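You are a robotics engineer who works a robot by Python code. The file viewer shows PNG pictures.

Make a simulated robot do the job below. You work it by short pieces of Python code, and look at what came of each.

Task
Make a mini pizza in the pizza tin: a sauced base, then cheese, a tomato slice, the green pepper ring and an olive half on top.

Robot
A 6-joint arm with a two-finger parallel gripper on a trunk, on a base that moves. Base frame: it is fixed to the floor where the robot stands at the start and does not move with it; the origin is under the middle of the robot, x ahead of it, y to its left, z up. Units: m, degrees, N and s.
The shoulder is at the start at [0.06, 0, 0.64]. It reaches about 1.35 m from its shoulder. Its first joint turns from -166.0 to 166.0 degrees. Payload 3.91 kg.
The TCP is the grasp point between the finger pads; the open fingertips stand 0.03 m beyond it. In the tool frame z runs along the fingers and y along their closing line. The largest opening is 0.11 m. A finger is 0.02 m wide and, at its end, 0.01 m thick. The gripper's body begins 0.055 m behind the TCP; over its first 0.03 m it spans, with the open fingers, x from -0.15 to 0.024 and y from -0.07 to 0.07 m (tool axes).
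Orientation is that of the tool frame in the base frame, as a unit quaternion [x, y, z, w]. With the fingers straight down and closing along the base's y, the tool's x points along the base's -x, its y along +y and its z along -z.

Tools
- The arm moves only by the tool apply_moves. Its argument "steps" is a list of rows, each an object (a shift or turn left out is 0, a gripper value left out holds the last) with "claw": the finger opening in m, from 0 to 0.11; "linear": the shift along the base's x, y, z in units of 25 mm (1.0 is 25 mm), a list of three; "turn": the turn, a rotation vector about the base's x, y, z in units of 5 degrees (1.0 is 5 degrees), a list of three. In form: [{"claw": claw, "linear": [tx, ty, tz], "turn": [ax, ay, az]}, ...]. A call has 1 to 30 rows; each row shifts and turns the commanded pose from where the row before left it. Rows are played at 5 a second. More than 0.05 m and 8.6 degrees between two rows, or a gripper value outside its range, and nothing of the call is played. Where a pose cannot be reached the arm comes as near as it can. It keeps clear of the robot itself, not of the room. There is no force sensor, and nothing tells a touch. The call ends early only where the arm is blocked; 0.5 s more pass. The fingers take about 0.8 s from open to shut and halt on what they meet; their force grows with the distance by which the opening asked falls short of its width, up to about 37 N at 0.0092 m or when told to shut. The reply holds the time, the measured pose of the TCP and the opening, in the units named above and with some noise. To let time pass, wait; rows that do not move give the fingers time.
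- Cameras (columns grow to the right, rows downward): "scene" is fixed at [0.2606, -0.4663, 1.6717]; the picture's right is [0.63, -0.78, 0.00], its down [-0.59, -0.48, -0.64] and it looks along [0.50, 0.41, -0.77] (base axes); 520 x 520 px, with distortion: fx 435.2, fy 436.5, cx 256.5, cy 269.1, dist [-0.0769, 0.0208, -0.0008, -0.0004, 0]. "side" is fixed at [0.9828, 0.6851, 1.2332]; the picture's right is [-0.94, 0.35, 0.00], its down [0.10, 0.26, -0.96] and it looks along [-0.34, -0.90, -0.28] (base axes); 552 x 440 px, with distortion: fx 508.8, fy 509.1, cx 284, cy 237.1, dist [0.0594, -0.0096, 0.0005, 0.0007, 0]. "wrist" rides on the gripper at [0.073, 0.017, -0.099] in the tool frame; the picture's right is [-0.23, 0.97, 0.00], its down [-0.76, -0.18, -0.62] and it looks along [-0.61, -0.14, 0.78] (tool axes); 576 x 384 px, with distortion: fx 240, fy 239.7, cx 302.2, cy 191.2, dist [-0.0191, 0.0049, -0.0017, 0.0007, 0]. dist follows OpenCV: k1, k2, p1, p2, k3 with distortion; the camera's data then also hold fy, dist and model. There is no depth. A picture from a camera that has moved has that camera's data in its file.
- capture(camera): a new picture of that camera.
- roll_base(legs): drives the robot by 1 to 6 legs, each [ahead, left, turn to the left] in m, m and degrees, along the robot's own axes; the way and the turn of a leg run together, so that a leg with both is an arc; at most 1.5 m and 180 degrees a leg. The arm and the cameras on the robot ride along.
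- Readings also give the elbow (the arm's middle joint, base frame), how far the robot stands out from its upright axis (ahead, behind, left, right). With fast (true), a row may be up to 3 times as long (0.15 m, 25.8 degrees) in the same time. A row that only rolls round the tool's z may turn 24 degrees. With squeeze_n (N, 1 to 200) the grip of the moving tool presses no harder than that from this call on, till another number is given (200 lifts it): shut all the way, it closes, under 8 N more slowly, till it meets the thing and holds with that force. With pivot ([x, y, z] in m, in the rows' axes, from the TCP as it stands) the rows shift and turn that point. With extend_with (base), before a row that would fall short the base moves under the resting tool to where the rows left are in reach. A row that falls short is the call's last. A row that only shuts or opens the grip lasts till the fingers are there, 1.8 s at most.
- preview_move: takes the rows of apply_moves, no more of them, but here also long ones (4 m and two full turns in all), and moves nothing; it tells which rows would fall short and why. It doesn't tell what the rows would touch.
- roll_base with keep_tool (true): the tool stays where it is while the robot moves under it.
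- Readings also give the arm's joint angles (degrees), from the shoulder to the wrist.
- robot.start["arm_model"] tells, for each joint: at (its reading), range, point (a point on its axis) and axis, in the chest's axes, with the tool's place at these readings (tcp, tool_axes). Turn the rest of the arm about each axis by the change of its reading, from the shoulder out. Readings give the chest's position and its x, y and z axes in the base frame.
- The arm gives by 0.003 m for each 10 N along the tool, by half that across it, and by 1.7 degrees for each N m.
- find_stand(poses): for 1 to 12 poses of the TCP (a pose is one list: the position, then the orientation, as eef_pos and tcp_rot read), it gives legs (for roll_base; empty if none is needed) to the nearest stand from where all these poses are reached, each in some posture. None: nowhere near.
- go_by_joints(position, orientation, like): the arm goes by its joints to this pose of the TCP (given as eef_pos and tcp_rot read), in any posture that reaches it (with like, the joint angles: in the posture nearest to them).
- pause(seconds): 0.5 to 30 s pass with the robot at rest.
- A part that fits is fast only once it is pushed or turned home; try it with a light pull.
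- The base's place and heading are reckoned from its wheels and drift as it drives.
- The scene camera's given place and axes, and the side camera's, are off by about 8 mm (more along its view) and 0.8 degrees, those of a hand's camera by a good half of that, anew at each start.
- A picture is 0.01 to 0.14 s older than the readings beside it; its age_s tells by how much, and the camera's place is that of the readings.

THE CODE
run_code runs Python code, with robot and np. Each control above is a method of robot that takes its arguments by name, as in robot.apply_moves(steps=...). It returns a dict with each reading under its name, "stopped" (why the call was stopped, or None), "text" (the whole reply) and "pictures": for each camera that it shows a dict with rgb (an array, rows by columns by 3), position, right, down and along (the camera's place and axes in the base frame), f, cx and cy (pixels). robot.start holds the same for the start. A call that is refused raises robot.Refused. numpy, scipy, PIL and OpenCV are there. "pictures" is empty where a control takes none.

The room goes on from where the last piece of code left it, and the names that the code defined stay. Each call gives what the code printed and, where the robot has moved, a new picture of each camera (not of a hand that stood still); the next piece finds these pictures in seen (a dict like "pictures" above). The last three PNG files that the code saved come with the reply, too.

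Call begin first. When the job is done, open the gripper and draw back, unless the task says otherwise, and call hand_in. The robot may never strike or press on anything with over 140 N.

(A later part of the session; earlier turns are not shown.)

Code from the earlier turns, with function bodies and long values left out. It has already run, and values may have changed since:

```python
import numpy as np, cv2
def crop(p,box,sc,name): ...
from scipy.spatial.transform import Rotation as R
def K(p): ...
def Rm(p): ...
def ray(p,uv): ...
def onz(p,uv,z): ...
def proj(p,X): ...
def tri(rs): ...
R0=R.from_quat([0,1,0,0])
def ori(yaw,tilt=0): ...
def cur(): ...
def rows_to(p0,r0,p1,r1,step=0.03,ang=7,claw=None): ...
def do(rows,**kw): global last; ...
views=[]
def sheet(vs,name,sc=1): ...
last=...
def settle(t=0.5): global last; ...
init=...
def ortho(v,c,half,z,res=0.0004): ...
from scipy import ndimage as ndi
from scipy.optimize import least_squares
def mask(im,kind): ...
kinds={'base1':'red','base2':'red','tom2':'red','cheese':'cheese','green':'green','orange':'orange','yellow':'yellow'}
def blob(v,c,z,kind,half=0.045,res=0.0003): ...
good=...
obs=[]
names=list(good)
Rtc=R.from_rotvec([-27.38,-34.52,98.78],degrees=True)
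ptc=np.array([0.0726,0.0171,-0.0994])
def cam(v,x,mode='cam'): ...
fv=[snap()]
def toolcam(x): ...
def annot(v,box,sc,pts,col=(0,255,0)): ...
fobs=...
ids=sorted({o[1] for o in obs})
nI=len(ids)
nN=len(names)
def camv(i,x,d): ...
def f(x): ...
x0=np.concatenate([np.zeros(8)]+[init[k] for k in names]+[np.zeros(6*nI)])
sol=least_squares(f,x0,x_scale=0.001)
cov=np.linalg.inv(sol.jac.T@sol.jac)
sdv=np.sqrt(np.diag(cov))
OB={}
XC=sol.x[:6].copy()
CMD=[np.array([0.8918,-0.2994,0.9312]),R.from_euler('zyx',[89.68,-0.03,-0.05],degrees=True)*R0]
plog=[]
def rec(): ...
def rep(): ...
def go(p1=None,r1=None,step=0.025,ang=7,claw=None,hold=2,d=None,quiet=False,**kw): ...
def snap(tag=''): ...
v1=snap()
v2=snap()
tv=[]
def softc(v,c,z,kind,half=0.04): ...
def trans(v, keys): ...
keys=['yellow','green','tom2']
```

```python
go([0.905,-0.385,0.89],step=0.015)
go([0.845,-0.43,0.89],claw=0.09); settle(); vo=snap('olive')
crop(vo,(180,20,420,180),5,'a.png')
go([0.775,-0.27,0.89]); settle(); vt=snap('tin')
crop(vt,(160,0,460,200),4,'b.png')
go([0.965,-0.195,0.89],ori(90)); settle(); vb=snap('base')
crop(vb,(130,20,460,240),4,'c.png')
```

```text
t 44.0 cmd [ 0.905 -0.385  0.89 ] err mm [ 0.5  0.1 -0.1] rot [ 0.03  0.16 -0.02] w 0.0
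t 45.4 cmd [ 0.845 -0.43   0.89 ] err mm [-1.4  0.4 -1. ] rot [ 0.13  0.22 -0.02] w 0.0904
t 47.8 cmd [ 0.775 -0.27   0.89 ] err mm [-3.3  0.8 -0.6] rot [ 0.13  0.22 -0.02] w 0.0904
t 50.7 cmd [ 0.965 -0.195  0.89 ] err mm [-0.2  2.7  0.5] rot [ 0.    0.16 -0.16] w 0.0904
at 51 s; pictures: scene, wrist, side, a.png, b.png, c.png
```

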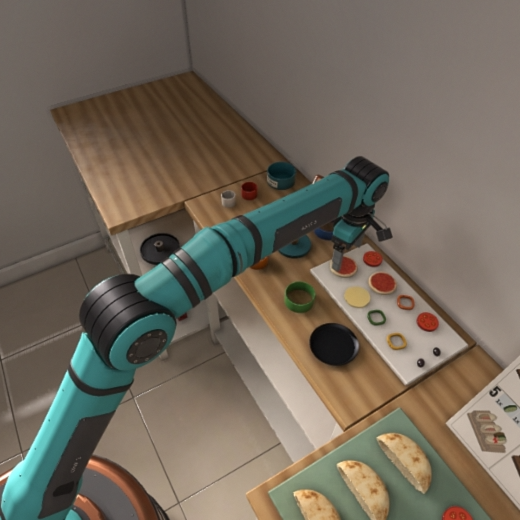

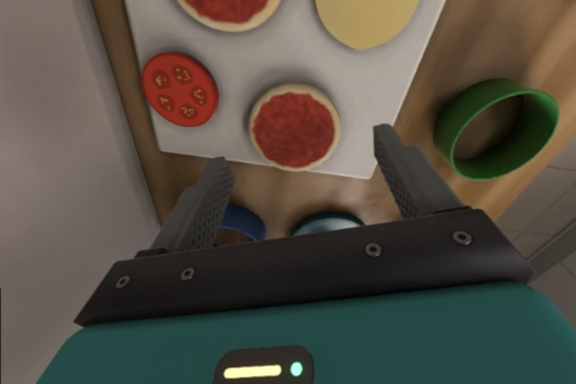

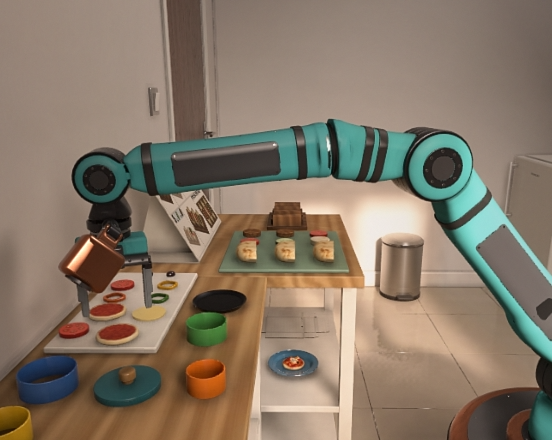

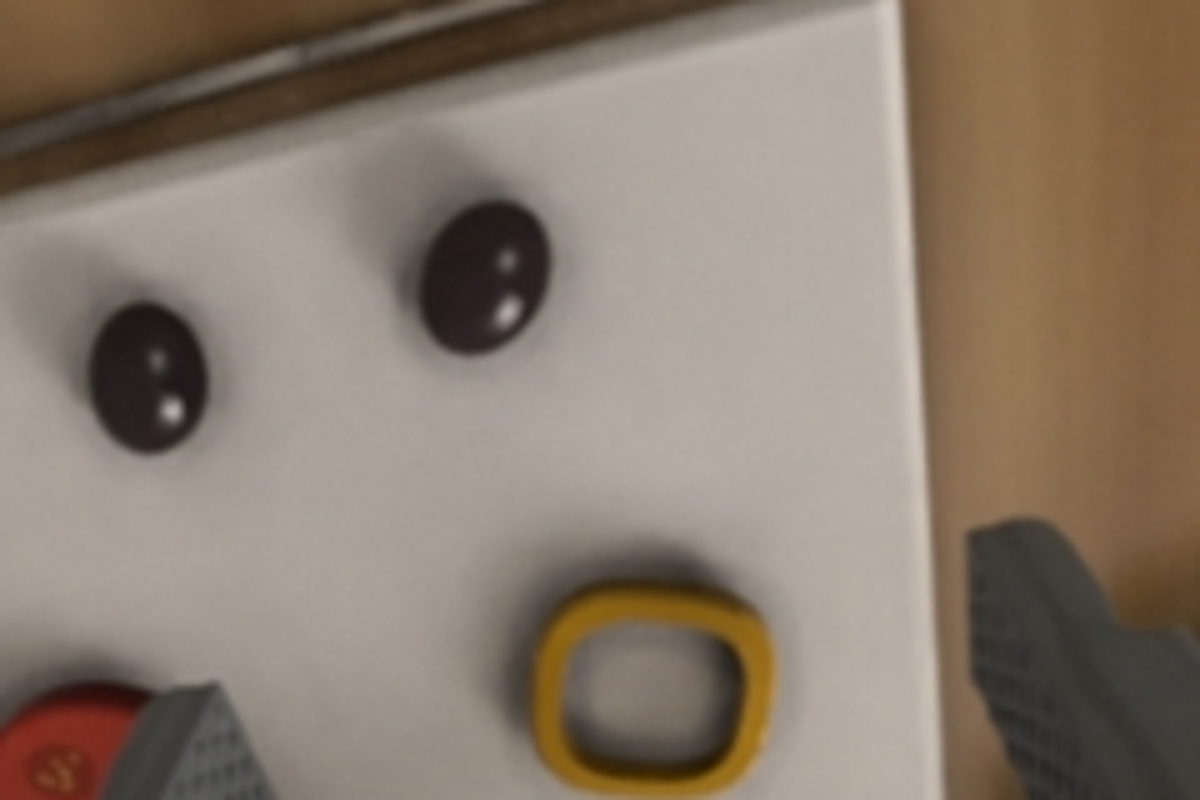

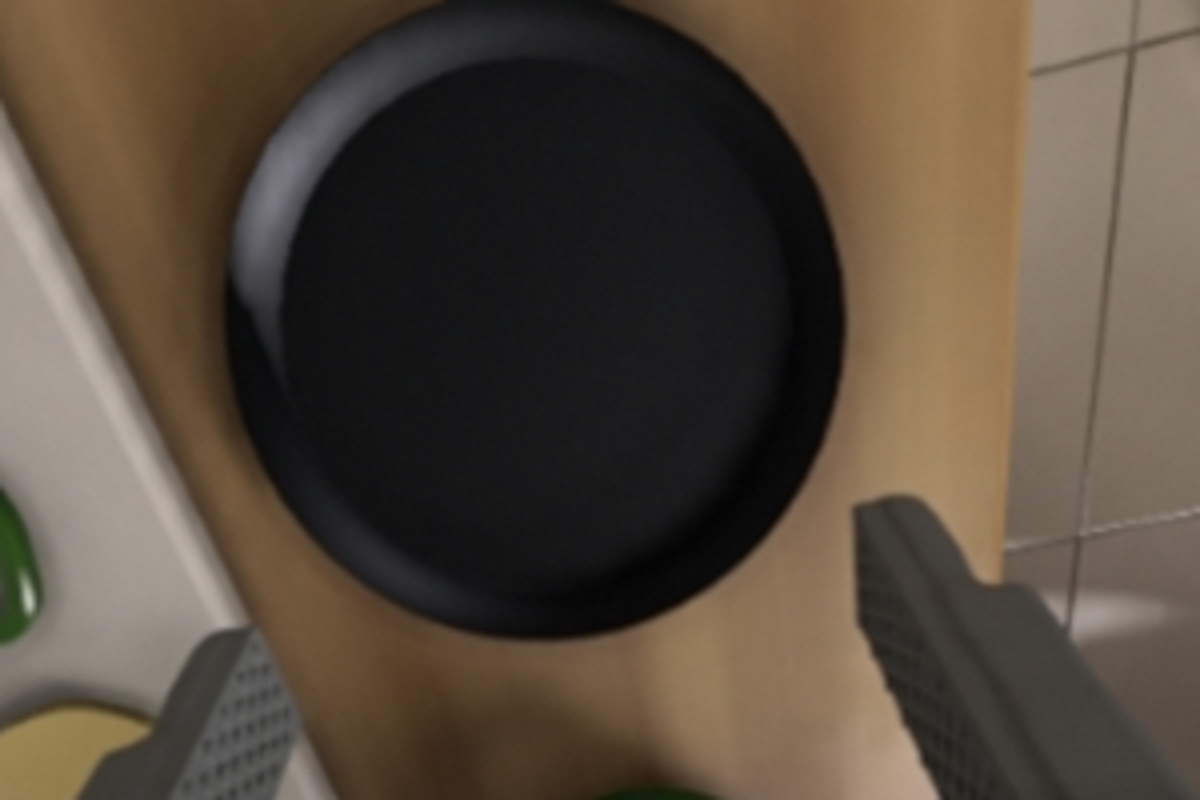

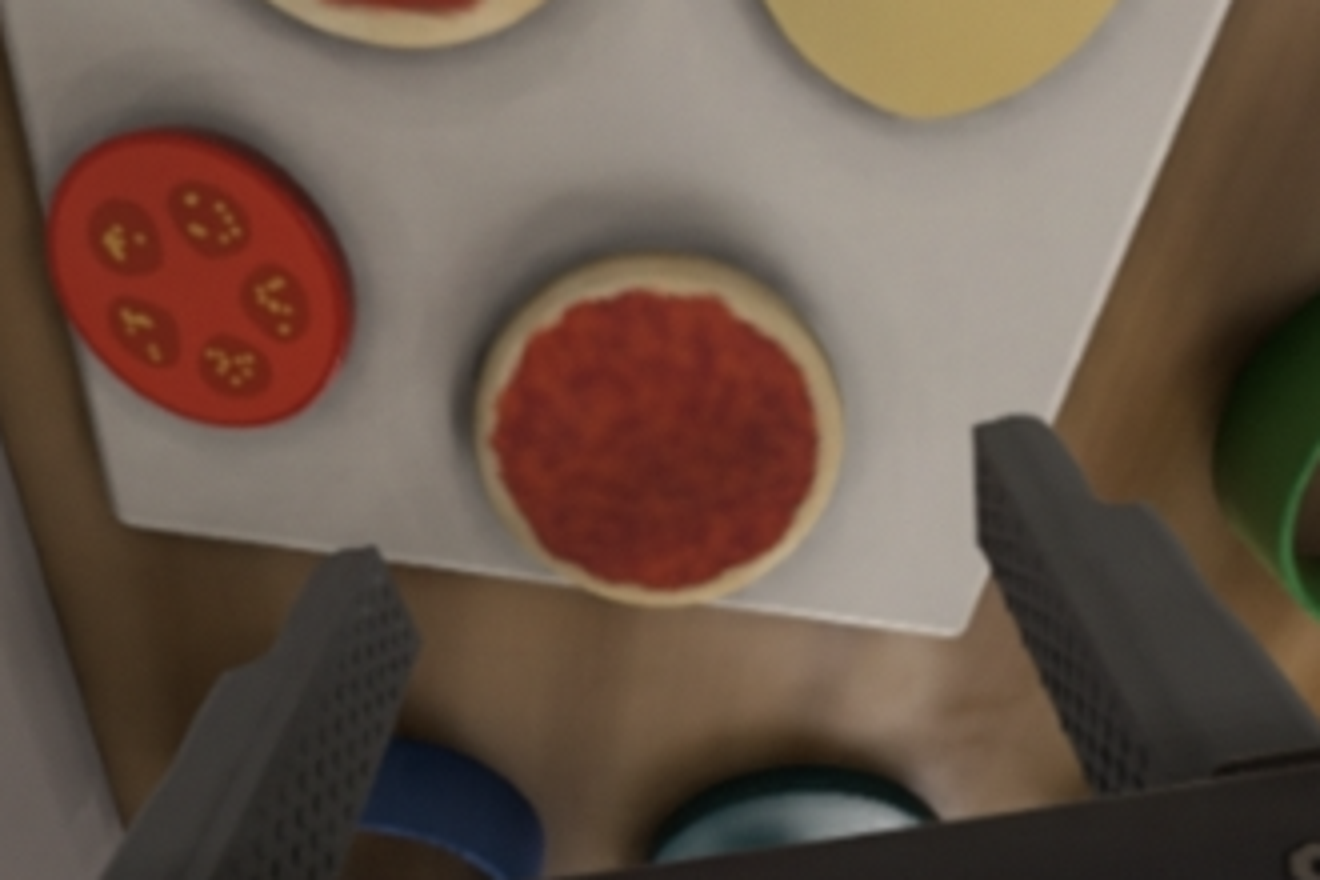

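```python
def toolpose(v):
    g=v.get('given',v); Rc=R.from_matrix(Rm(g)); Rt=Rc*Rtc.inv(); pt=np.array(g['position'])-Rt.apply(ptc)
    pm,rm=v.get('meas',(v['eef'],v['rot']))
    return (pt+pm)/2, R.concatenate([Rt,rm]).mean()
def camp(v,x,d=np.zeros(6)):
    q=dict(v); p,r=v['tp'] if 'tp' in v else toolpose(v)
    q['eef']=p+d[:3]; q['rot']=R.from_rotvec(d[3:])*r
    return cam(q,x,'eef')
for v in views: v['tp']=toolpose(v)
idx={v['tag']:i for i,v in enumerate(views) if v['tag']}
i1=[i for i,v in enumerate(views) if v is v1][0]; itouch=i1+6
print(idx,i1,views[itouch]['tp'][0])
for k,i in [('yellow',i1),('green',i1),('tom2',i1),('yellow',itouch),('green',itouch),('tom2',itouch),('base1',idx['base']),('yellow',idx['olive'])]:
    vv=camp(views[i],XC); b=blob(vv,OB[k][:2],OB[k][2],kinds[k]); obs.append((k,i,proj(vv,b[0])[0]))
def contour(v,c,z,kind,half,thr=None):
    im,Xs,Ys=ortho(v,c,half,z,0.0003)
    m=(im[...,0].astype(float)-im[...,2]<thr) if kind=='tin' else mask(im,kind)
    m=ndi.binary_fill_holes(ndi.binary_opening(m,iterations=2));L,_=ndi.label(m);mm=L==L[len(L)//2,len(L)//2]
    e=mm&~ndi.binary_erosion(mm); P=np.c_[Xs[e],Ys[e],np.full(e.sum(),z)]
    return P[::12],im
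tinobs=[]
for i in [0,6,7,2,idx['tin']]:
    vv=camp(views[i],XC); P,im=contour(vv,(0.763,-0.291),0.81,'tin',0.06,22); uv=proj(vv,P)
    rr=np.hypot(P[:,0]-0.763,P[:,1]+0.291); ok=(uv[:,1]>3)&(abs(rr-0.054)<0.005)
    tinobs.append((i,uv[ok])); print(i,ok.mean(),np.median(rr))
ids=sorted({o[1] for o in obs}|{t[0] for t in tinobs}); nI=len(ids)
def onzs(p,uv,z):
    nn=cv2.undistortPoints(np.array(uv,float).reshape(-1,1,2),K(p),np.array(p['dist'],float)).reshape(-1,2)
    d=np.c_[nn,np.ones(len(nn))]@Rm(p).T; o=p['position']; return o+d*((z-o[2])/d[:,2])[:,None]
def f(x):
    D=x[12+3*nN:].reshape(-1,6)
    cs={i:camp(views[i],x,D[j]) for j,i in enumerate(ids)}
    g=lambda k:x[12+3*names.index(k):15+3*names.index(k)]
    r=[(proj(cs[i],g(k))[0]-uv)/0.35 for k,i,uv in obs]
    tc=toolcam(x)
    r+=[(proj(tc,[sx*(0.01+x[6]),sy*w/2,0.03+x[7]])[0]-(np.array(u)/5+[170,100]-.5))/1.0 for w,sy,sx,u in fobs]
    for i,uv in tinobs:
        P=onzs(cs[i],uv,x[10]); r.append((np.hypot(P[:,0]-x[8],P[:,1]-x[9])-x[11])/0.0015)
    zb=cs[itouch]['eef'][2]-0.03
    r.append(np.array([(g('cheese')[2]-zb-0.002)/0.001,(g('green')[2]-zb-0.003)/0.001,(g('yellow')[2]-zb-0.003)/0.001]))
    return np.concatenate(r+[x[:3]/0.004,x[3:6]/0.008,x[6:8]/0.0007,(D[:,:3]/0.0005).ravel(),(D[:,3:]/0.002).ravel()])
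x0=np.concatenate([XC,[0,0,0.763,-0.291,0.81,0.054]]+[OB[k] for k in names]+[np.zeros(6*nI)])
sol=least_squares(f,x0,x_scale=0.001,loss='soft_l1')
print(np.sqrt(np.mean(sol.fun**2)),sol.x[:3],np.degrees(sol.x[3:6]),sol.x[6:8],'tin',sol.x[8:12])
for j,k in enumerate(names): print('  ',k,sol.x[12+3*j:15+3*j])
print('touch z',views[itouch]['tp'][0]+sol.x[12+3*nN:].reshape(-1,6)[ids.index(itouch)][:3])
print(sol.fun[2*len(obs):2*len(obs)+22])
```

```text
{'a': 0, 'olive': 23, 'tin': 24, 'base': 25} 13 [ 0.9038 -0.3852  0.8421]
0 1.0 0.054412172697299185
6 0.4528301886792453 0.05987724926603501
7 1.0 0.054577330458717016
2 0.7777777777777778 0.05706430059492407
24 0.7192982456140351 0.05589628742145433
0.4154039900572785 [ 0.0009  0.0017 -0.0008] [-0.3161  0.3846 -0.6226] [-0.0005 -0.0005] tin [ 0.7638 -0.2892  0.8074  0.0563]
   base1 [ 0.9697 -0.1893  0.8198]
   base2 [ 0.9824 -0.2948  0.8197]
   tom2 [ 0.9448 -0.4338  0.8161]
   cheese [ 0.9079 -0.2649  0.8128]
   green [ 0.8826 -0.3317  0.8144]
   orange [ 0.9652 -0.3674  0.8151]
   yellow [ 0.8529 -0.3994  0.8152]
touch z [ 0.9036 -0.3854  0.8419]
[-0.4118 -0.6088  0.4356  1.3141 -0.6359  0.5409 -0.8386  0.1408  0.2359 -0.2377  0.9571 -0.637  -1.1781  0.2196  1.3307 -0.301   1.5492  0.0156 -1.2496
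  0.2656  0.0824  0.4479]
at 51 s; pictures: none, as the robot has not moved
```

```python
XC=sol.x[:6].copy()
for j,k in enumerate(names): OB[k]=sol.x[12+3*j:15+3*j].copy()
TIN=sol.x[8:10].copy()
vv=camp(vt,XC)
P=onzs(vv,np.array([(285,320),(530,58),(790,310),(330,180),(700,535),(420,82),(760,190)])/4+[160,0]-.5,0.803)
so=least_squares(lambda x:np.hypot(P[:,0]-x[0],P[:,1]-x[1])-x[2],[.76,-.29,.045]);print('floor',so.x,so.fun)
def snap(tag=''):
    c=robot.capture(camera='wrist')
    v=dict(c['pictures']['wrist']); v['w']=last['width']; v['tag']=tag; v['meas']=cur(); v['cmd']=(CMD[0].copy(),CMD[1]); v['eef']=CMD[0].copy(); v['rot']=CMD[1]
    v['given']=dict(c['pictures']['wrist']); v['tp']=toolpose(v)
    v=camp(v,XC); views.append(v); return v
def rel(v,P): return (v['rot'].inv().apply(np.array(P)-v['eef'])*1000).round(1)
def loc(v,k,c=None,z=None,half=0.045):
    c=OB[k][:2] if c is None else c; z=OB[k][2] if z is None else z
    b=blob(v,c,z,kinds[k],half); print(k,b[0],'dia',round(b[1],4),'in tool mm',rel(v,b[0])); return b
go([OB['base1'][0],OB['base1'][1],0.86],step=0.012,claw=0.088); settle(); v=snap(); b=loc(v,'base1')
crop(v,(130,20,460,240),4,'a.png')
```

```text
floor [ 0.7619 -0.2887  0.047 ] [ 0.0002 -0.     -0.0006 -0.0007  0.0002  0.0006  0.0004]
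t 52.4 cmd [ 0.9697 -0.1893  0.86  ] err mm [-1.4  1.9  0.1] rot [ 0.08  0.24 -0.16] w 0.088
base1 [ 0.9691 -0.1899  0.8198] dia 0.0603 in tool mm [ 1.6 -0.9 40.1]
at 53 s; pictures: scene, wrist, side, a.png
```

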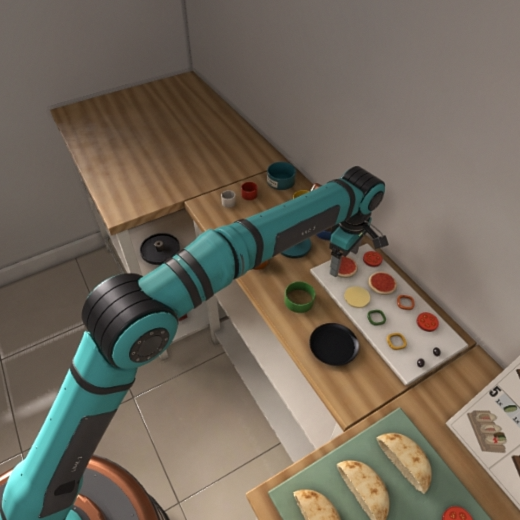

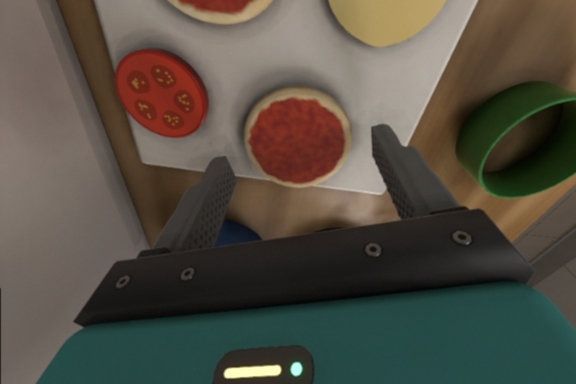

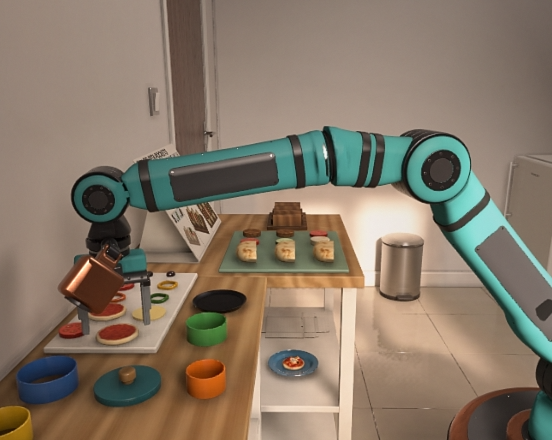

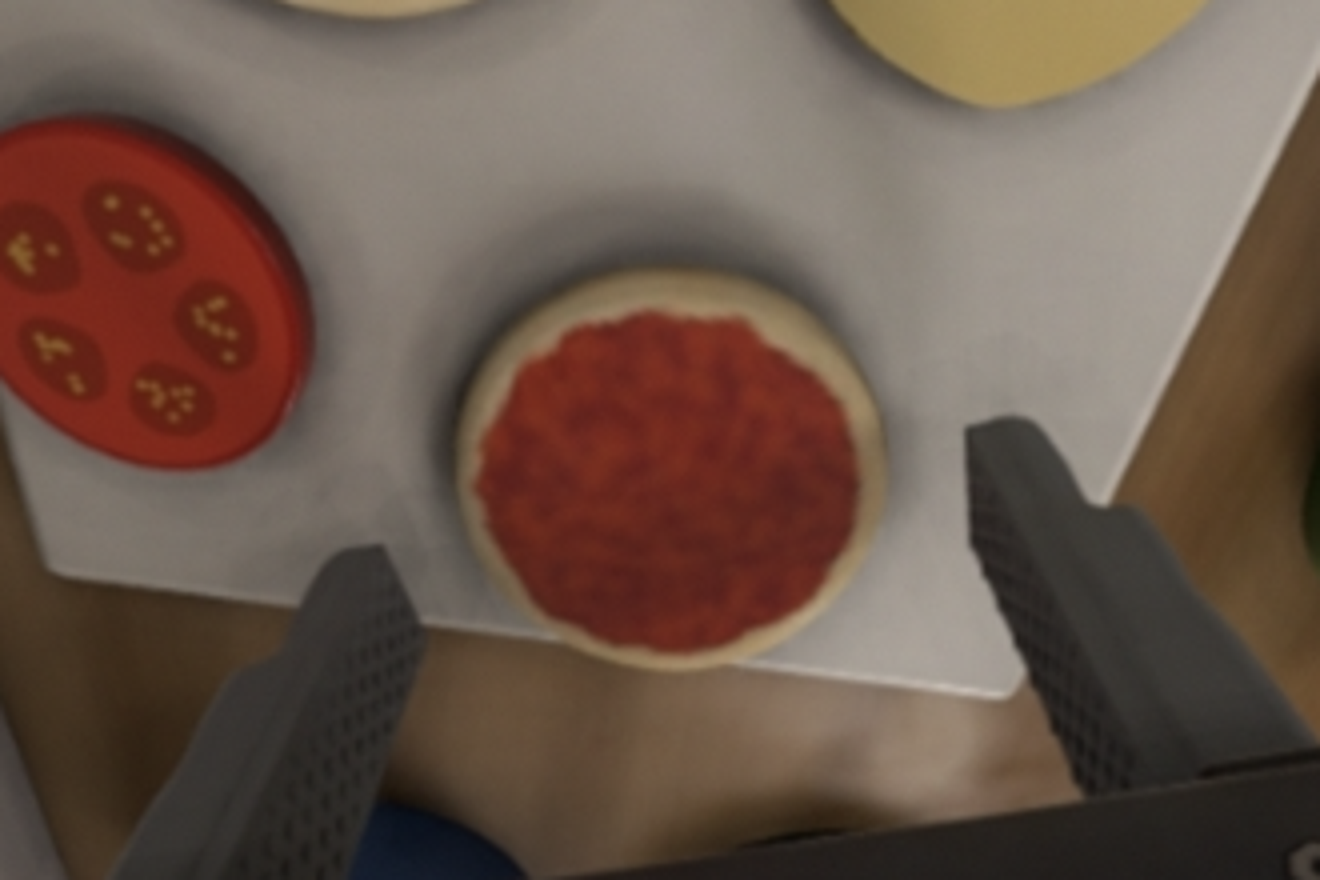

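```python
go([0.9706,-0.1906,0.8435],step=0.006); settle(); v=snap(); b=loc(v,'base1'); print(v['eef'])
do([{'claw':0.0}]+[{}]*3,squeeze_n=7); rep(); settle(1.0); rep()
v=snap(); b=loc(v,'base1')
crop(v,(130,20,460,240),4,'a.png')
crop(robot.capture(camera='side')['pictures']['side'],(50,280,190,370),8,'b.png')
```

```text
t 53.9 cmd [ 0.9706 -0.1906  0.8435] err mm [-0.1  1.9  0.5] rot [ 0.08  0.24 -0.16] w 0.088
base1 [ 0.9689 -0.1891  0.8198] dia 0.0606 in tool mm [ 0.3  0.7 24. ]
[ 0.9697 -0.1888  0.8438]
t 56.8 cmd [ 0.9706 -0.1906  0.8435] err mm [-0.9  0.3  0.2] rot [ 0.24 -0.24 -0.16] w 0.0697
t 57.8 cmd [ 0.9706 -0.1906  0.8435] err mm [-0.9  0.3  0.2] rot [ 0.24 -0.24 -0.16] w 0.0697
base1 [ 0.9705 -0.189   0.8198] dia 0.061 in tool mm [-0.7 -0.6 23.8]
at 58 s; pictures: scene, wrist, side, a.png, b.png
```

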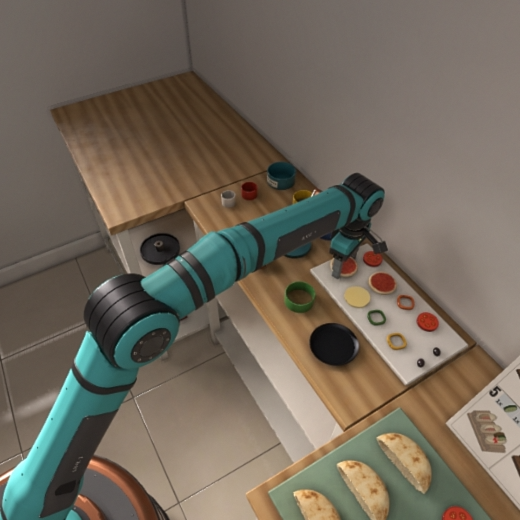

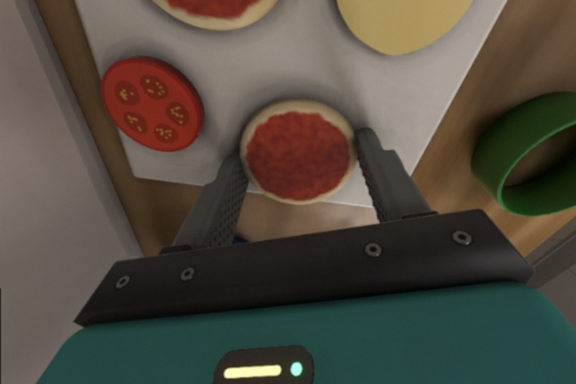

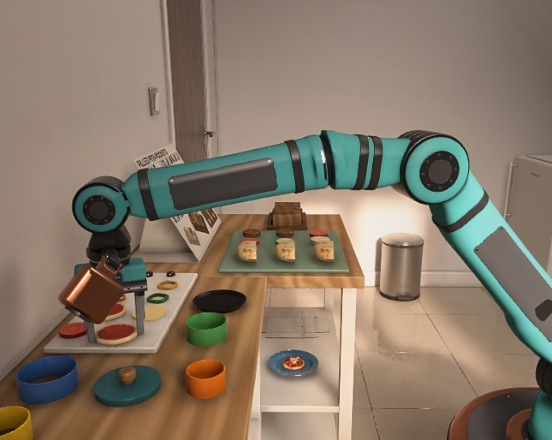

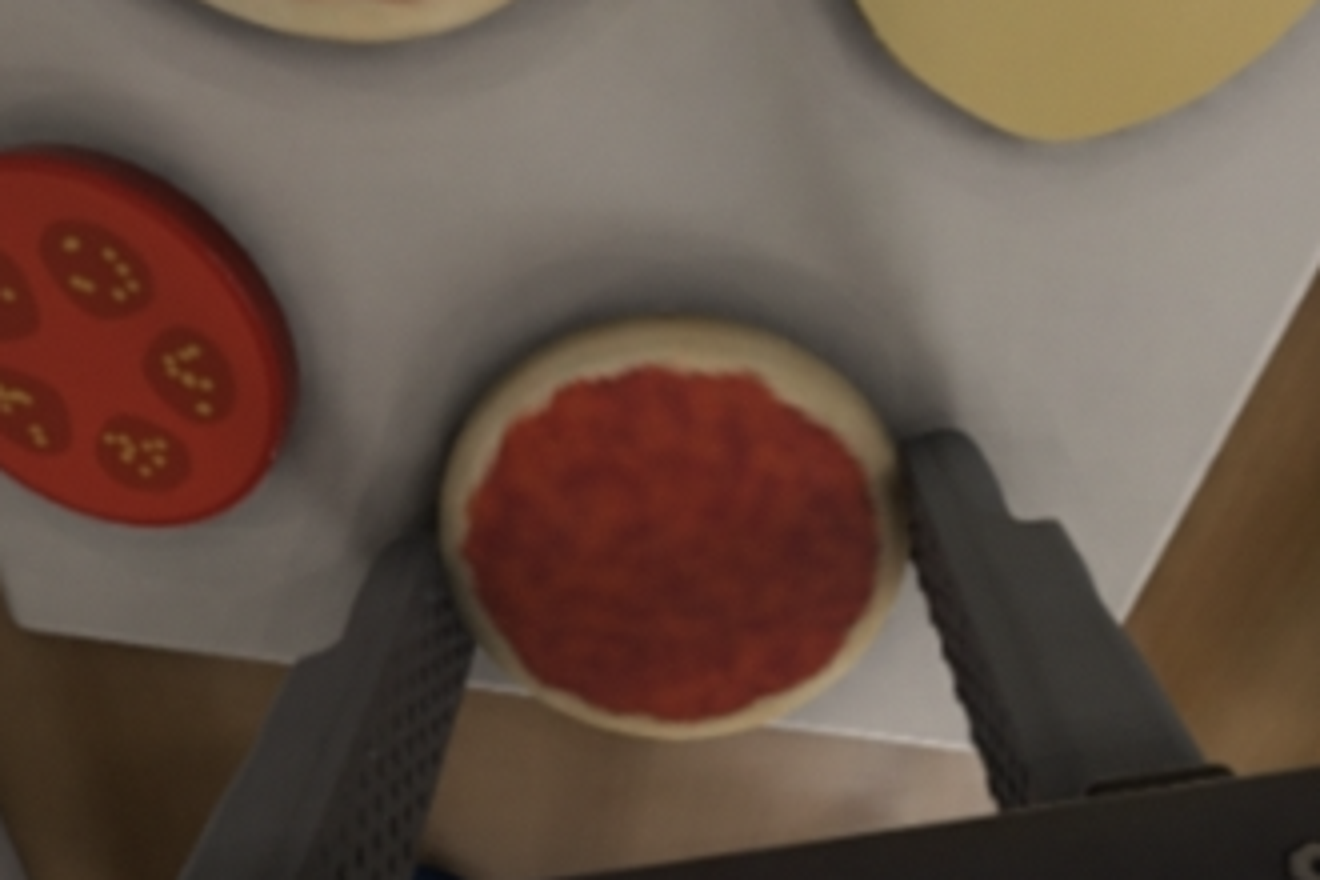

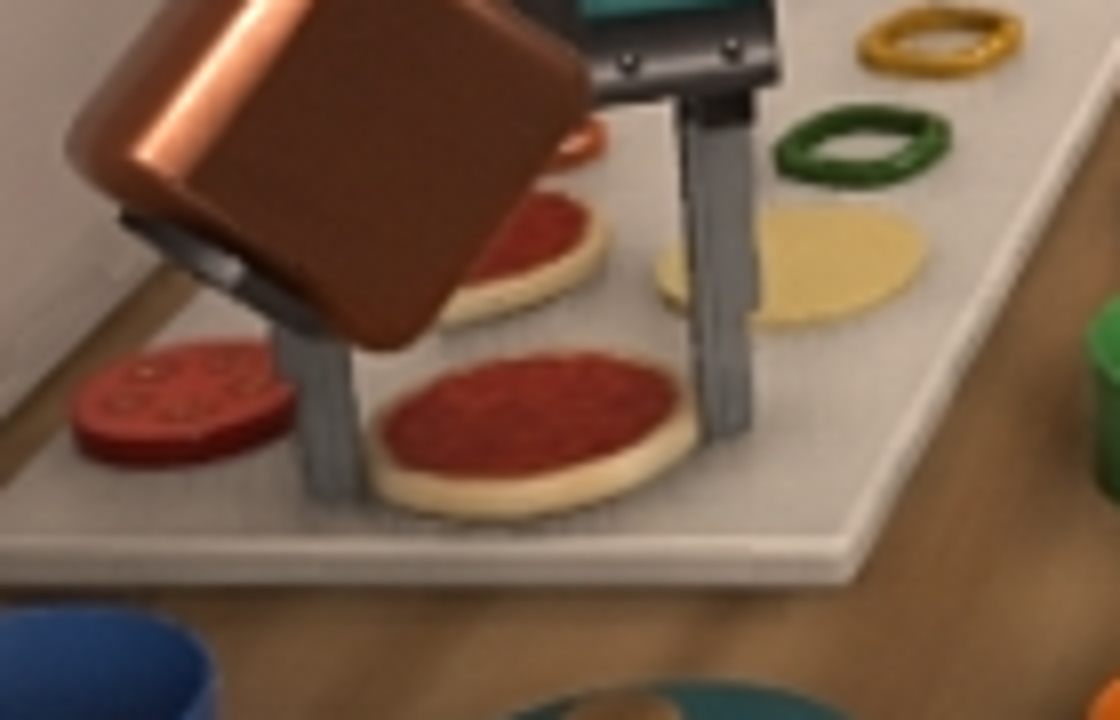

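```python
go(d=[0,0,0.012],step=0.004); go(d=[0,0,0.025],step=0.01); settle()
v=snap(); b=loc(v,'base1',c=v['eef'][:2],z=v['eef'][2]-0.0238)
crop(v,(130,20,460,240),4,'a.png')
crop(robot.capture(camera='side')['pictures']['side'],(50,270,190,360),8,'b.png')
```

```text
t 59.1 cmd [ 0.9706 -0.1906  0.8555] err mm [-0.9  0.6  0.1] rot [ 0.24 -0.24 -0.16] w 0.0697
t 60.2 cmd [ 0.9706 -0.1906  0.8805] err mm [-0.8  0.5 -1.3] rot [ 0.24 -0.24 -0.16] w 0.0697
base1 [ 0.9699 -0.1892  0.8562] dia 0.0609 in tool mm [-0.7 -0.6 23.8]
at 61 s; pictures: scene, wrist, side, a.png, b.png
```

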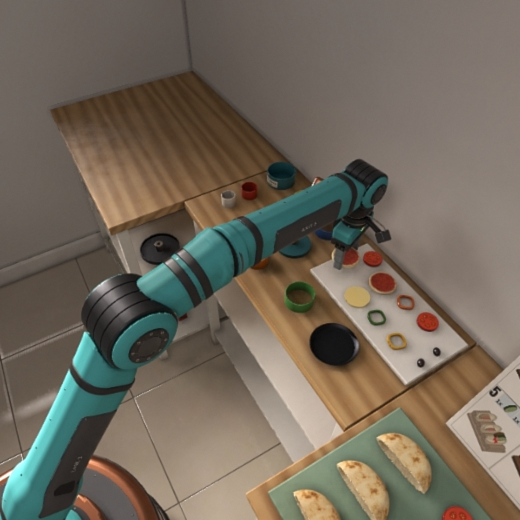

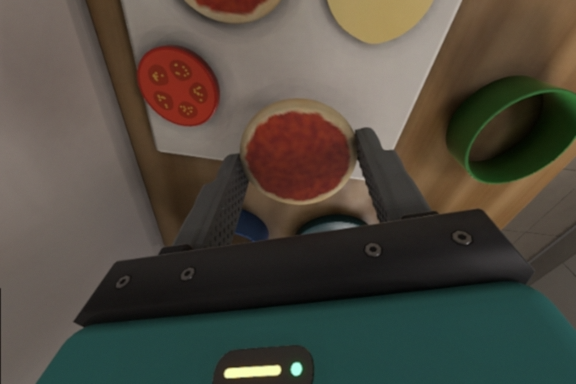

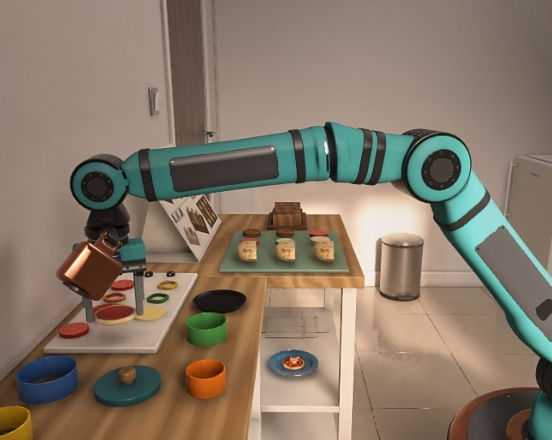

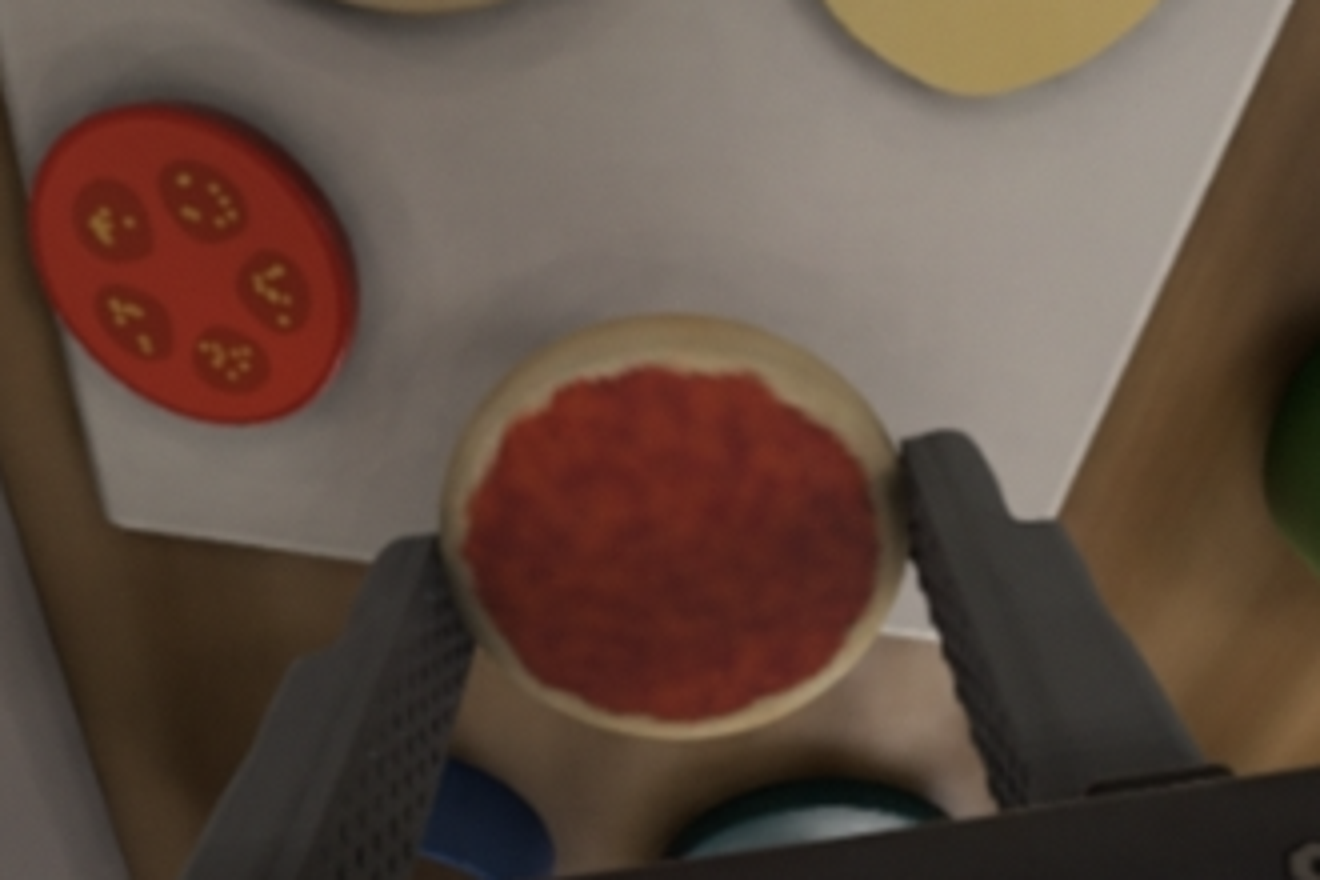

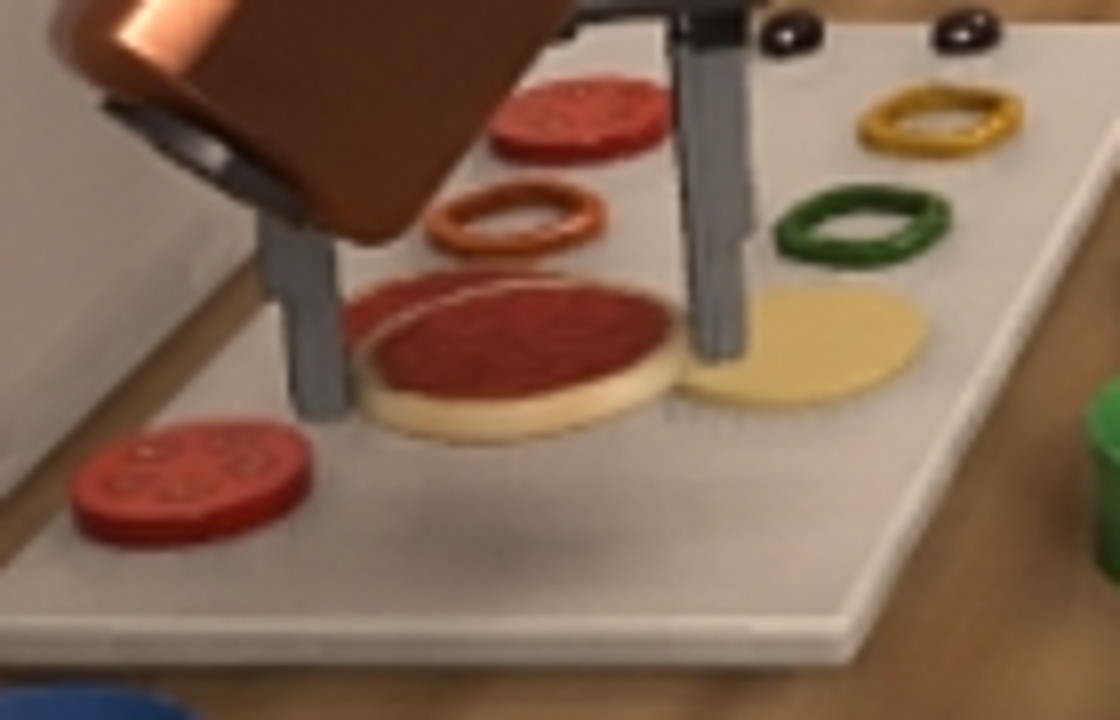

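```python
go(d=[0,0,0.01],step=0.01,hold=0)
go([0.764,-0.290,0.89],step=0.015); go([0.764,-0.290,0.855],step=0.008); settle()
v=snap(); b=loc(v,'base1',c=v['eef'][:2],z=v['eef'][2]-0.0238)
def circ(c,r,z,n=60):
    a=np.linspace(0,2*np.pi,n,endpoint=False); return np.c_[c[0]+r*np.cos(a),c[1]+r*np.sin(a),np.full(n,z)]
def tinfit(v,z=0.8085,r0=0.0555):
    pts=[]
    f=v['rgb'].astype(np.float32); ch=f[...,0]-f[...,2]
    for a in np.linspace(0,2*np.pi,120,endpoint=False):
        rr=np.linspace(r0-0.006,r0+0.006,49); P=np.c_[TIN[0]+rr*np.cos(a),TIN[1]+rr*np.sin(a),np.full(49,z)]
        uv=proj(v,P)
        if uv[:,1].min()<2: continue
        val=ndi.map_coordinates(ch,[uv[:,1],uv[:,0]],order=1); br=ndi.map_coordinates(f[...,0],[uv[:,1],uv[:,0]],order=1)
        if val[-4:].mean()<25 or val[8:12].mean()>6 or br[8:12].mean()>40: continue
        th=(val[-8:].mean()+val[8:12].mean())/2*0.9; j=np.where(val<th)[0].max(); pts.append(P[j])
    P=np.array(pts)
    so=least_squares(lambda x:np.hypot(P[:,0]-x[0],P[:,1]-x[1])-x[2],[*TIN,r0],loss='soft_l1',f_scale=0.0003)
    print('tin',len(P),so.x,'rms',np.std(so.fun).round(5),'in tool',rel(v,[*so.x[:2],z])); return so.x,P
x,P=tinfit(v)
annot(v,(130,20,460,240),4,[(proj(v,P),(0,255,0)),(proj(v,circ(TIN,0.047,0.803)),(255,0,255))]).save('a.png')
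```

```text
t 61.5 cmd [ 0.9706 -0.1906  0.8905] err mm [-1.7 -0.4 -0.9] rot [ 0.24 -0.24 -0.16] w 0.0697
t 65.2 cmd [ 0.764 -0.29   0.89 ] err mm [-1.   2.6  0.4] rot [ 0.08  0.08 -0.16] w 0.0697
t 66.7 cmd [ 0.764 -0.29   0.855] err mm [-2.4  1.8 -1.3] rot [ 0.08  0.08 -0.16] w 0.0697
base1 [ 0.7626 -0.2873  0.831 ] dia 0.0607 in tool mm [-0.6 -0.5 23.8]
tin 64 [ 0.7635 -0.2883  0.0559] rms 0.00027 in tool [ 0.4 -1.4 46.3]
at 67 s; pictures: scene, wrist, side, a.png
```

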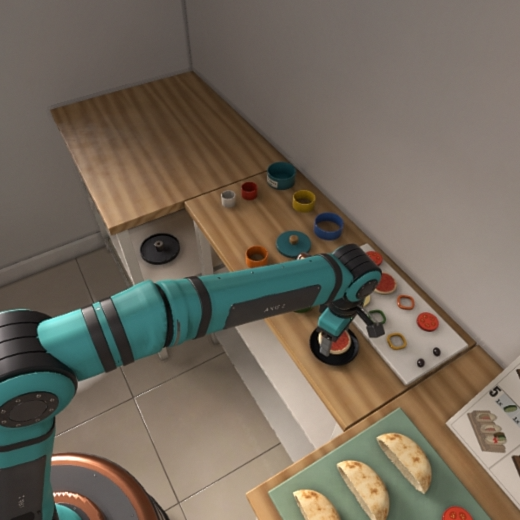

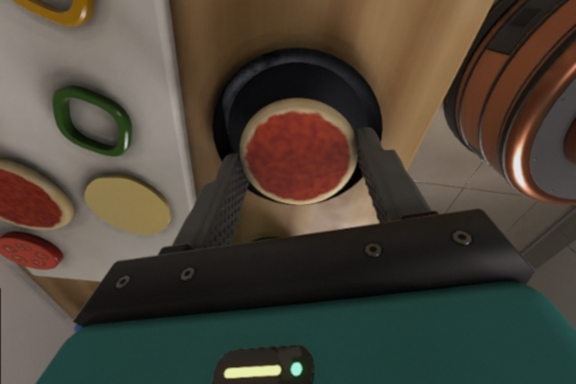

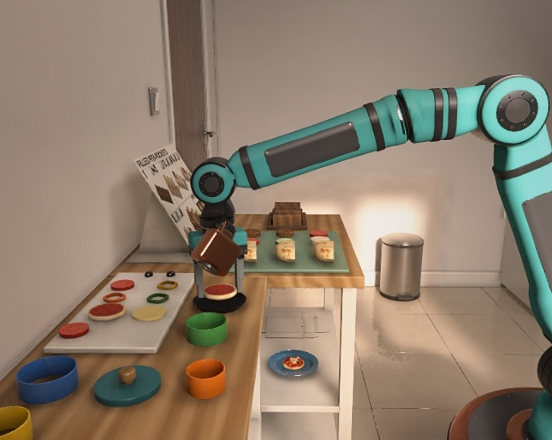

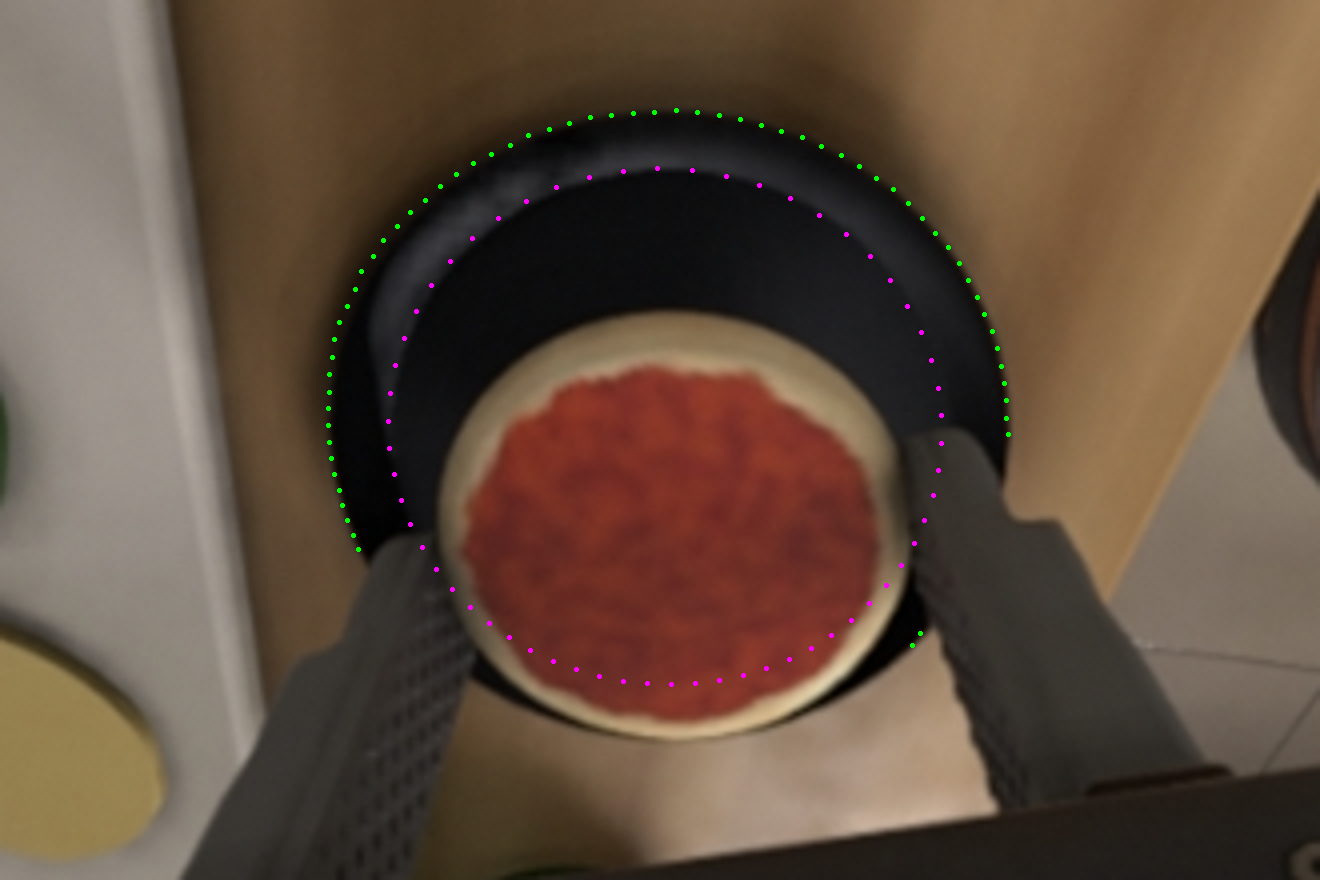

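```python
def zvis(v,keys):
    d=trans(v,keys); return v['eef']+d
go([0.7648,-0.2908,0.841],step=0.004); v=snap(); print(zvis(v,['green','cheese']),v['eef'])
for z in [0.839,0.8375,0.836,0.835]:
    go([0.7648,-0.2908,z],hold=3); v=snap(); print('   vis',zvis(v,['green','cheese']),v['eef']); b=loc(v,'base1',c=v['eef'][:2],z=v['eef'][2]-0.0238)
x,P=tinfit(v)
crop(v,(130,20,460,240),4,'a.png')
crop(robot.capture(camera='side')['pictures']['side'],(160,260,280,340),9,'b.png')
```

```text
t 68.5 cmd [ 0.7648 -0.2908  0.841 ] err mm [-2.3  1.2 -1.6] rot [ 0.08  0.08 -0.16] w 0.0697
[ 0.7633 -0.2899  0.8386] [ 0.7625 -0.2896  0.8397]
t 69.4 cmd [ 0.7648 -0.2908  0.839 ] err mm [-1.1  0.5  0.4] rot [ 0.08  0.08 -0.16] w 0.0697
   vis [ 0.7638 -0.2898  0.8368] [ 0.7636 -0.2903  0.8389]
base1 [ 0.7641 -0.2896  0.8151] dia 0.0608 in tool mm [-0.6 -0.5 23.8]
t 70.3 cmd [ 0.7648 -0.2908  0.8375] err mm [-2.9  0.  -0.6] rot [ 0.08  0.08 -0.16] w 0.0697
   vis [ 0.763  -0.2897  0.8355] [ 0.7613 -0.2905  0.8372]
base1 [ 0.7618 -0.2899  0.8134] dia 0.0607 in tool mm [-0.6 -0.5 23.8]
t 71.2 cmd [ 0.7648 -0.2908  0.836 ] err mm [-1.   0.4 -0.6] rot [ 0.08  0.08 -0.16] w 0.0697
   vis [ 0.7639 -0.2892  0.8348] [ 0.7631 -0.2901  0.8356]
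base1 [ 0.7636 -0.2894  0.8118] dia 0.0608 in tool mm [-0.6 -0.5 23.8]
t 72.1 cmd [ 0.7648 -0.2908  0.835 ] err mm [-3.5  0.9 -1.4] rot [ 0.08  0.08 -0.16] w 0.0697
   vis [ 0.7627 -0.289   0.8335] [ 0.7617 -0.2897  0.834 ]
base1 [ 0.7621 -0.289   0.8102] dia 0.0607 in tool mm [-0.6 -0.5 23.8]
tin 70 [ 0.763  -0.2892  0.0556] rms 0.00016 in tool [-0.4 -1.4 25.5]
at 72 s; pictures: scene, wrist, side, a.png, b.png
```

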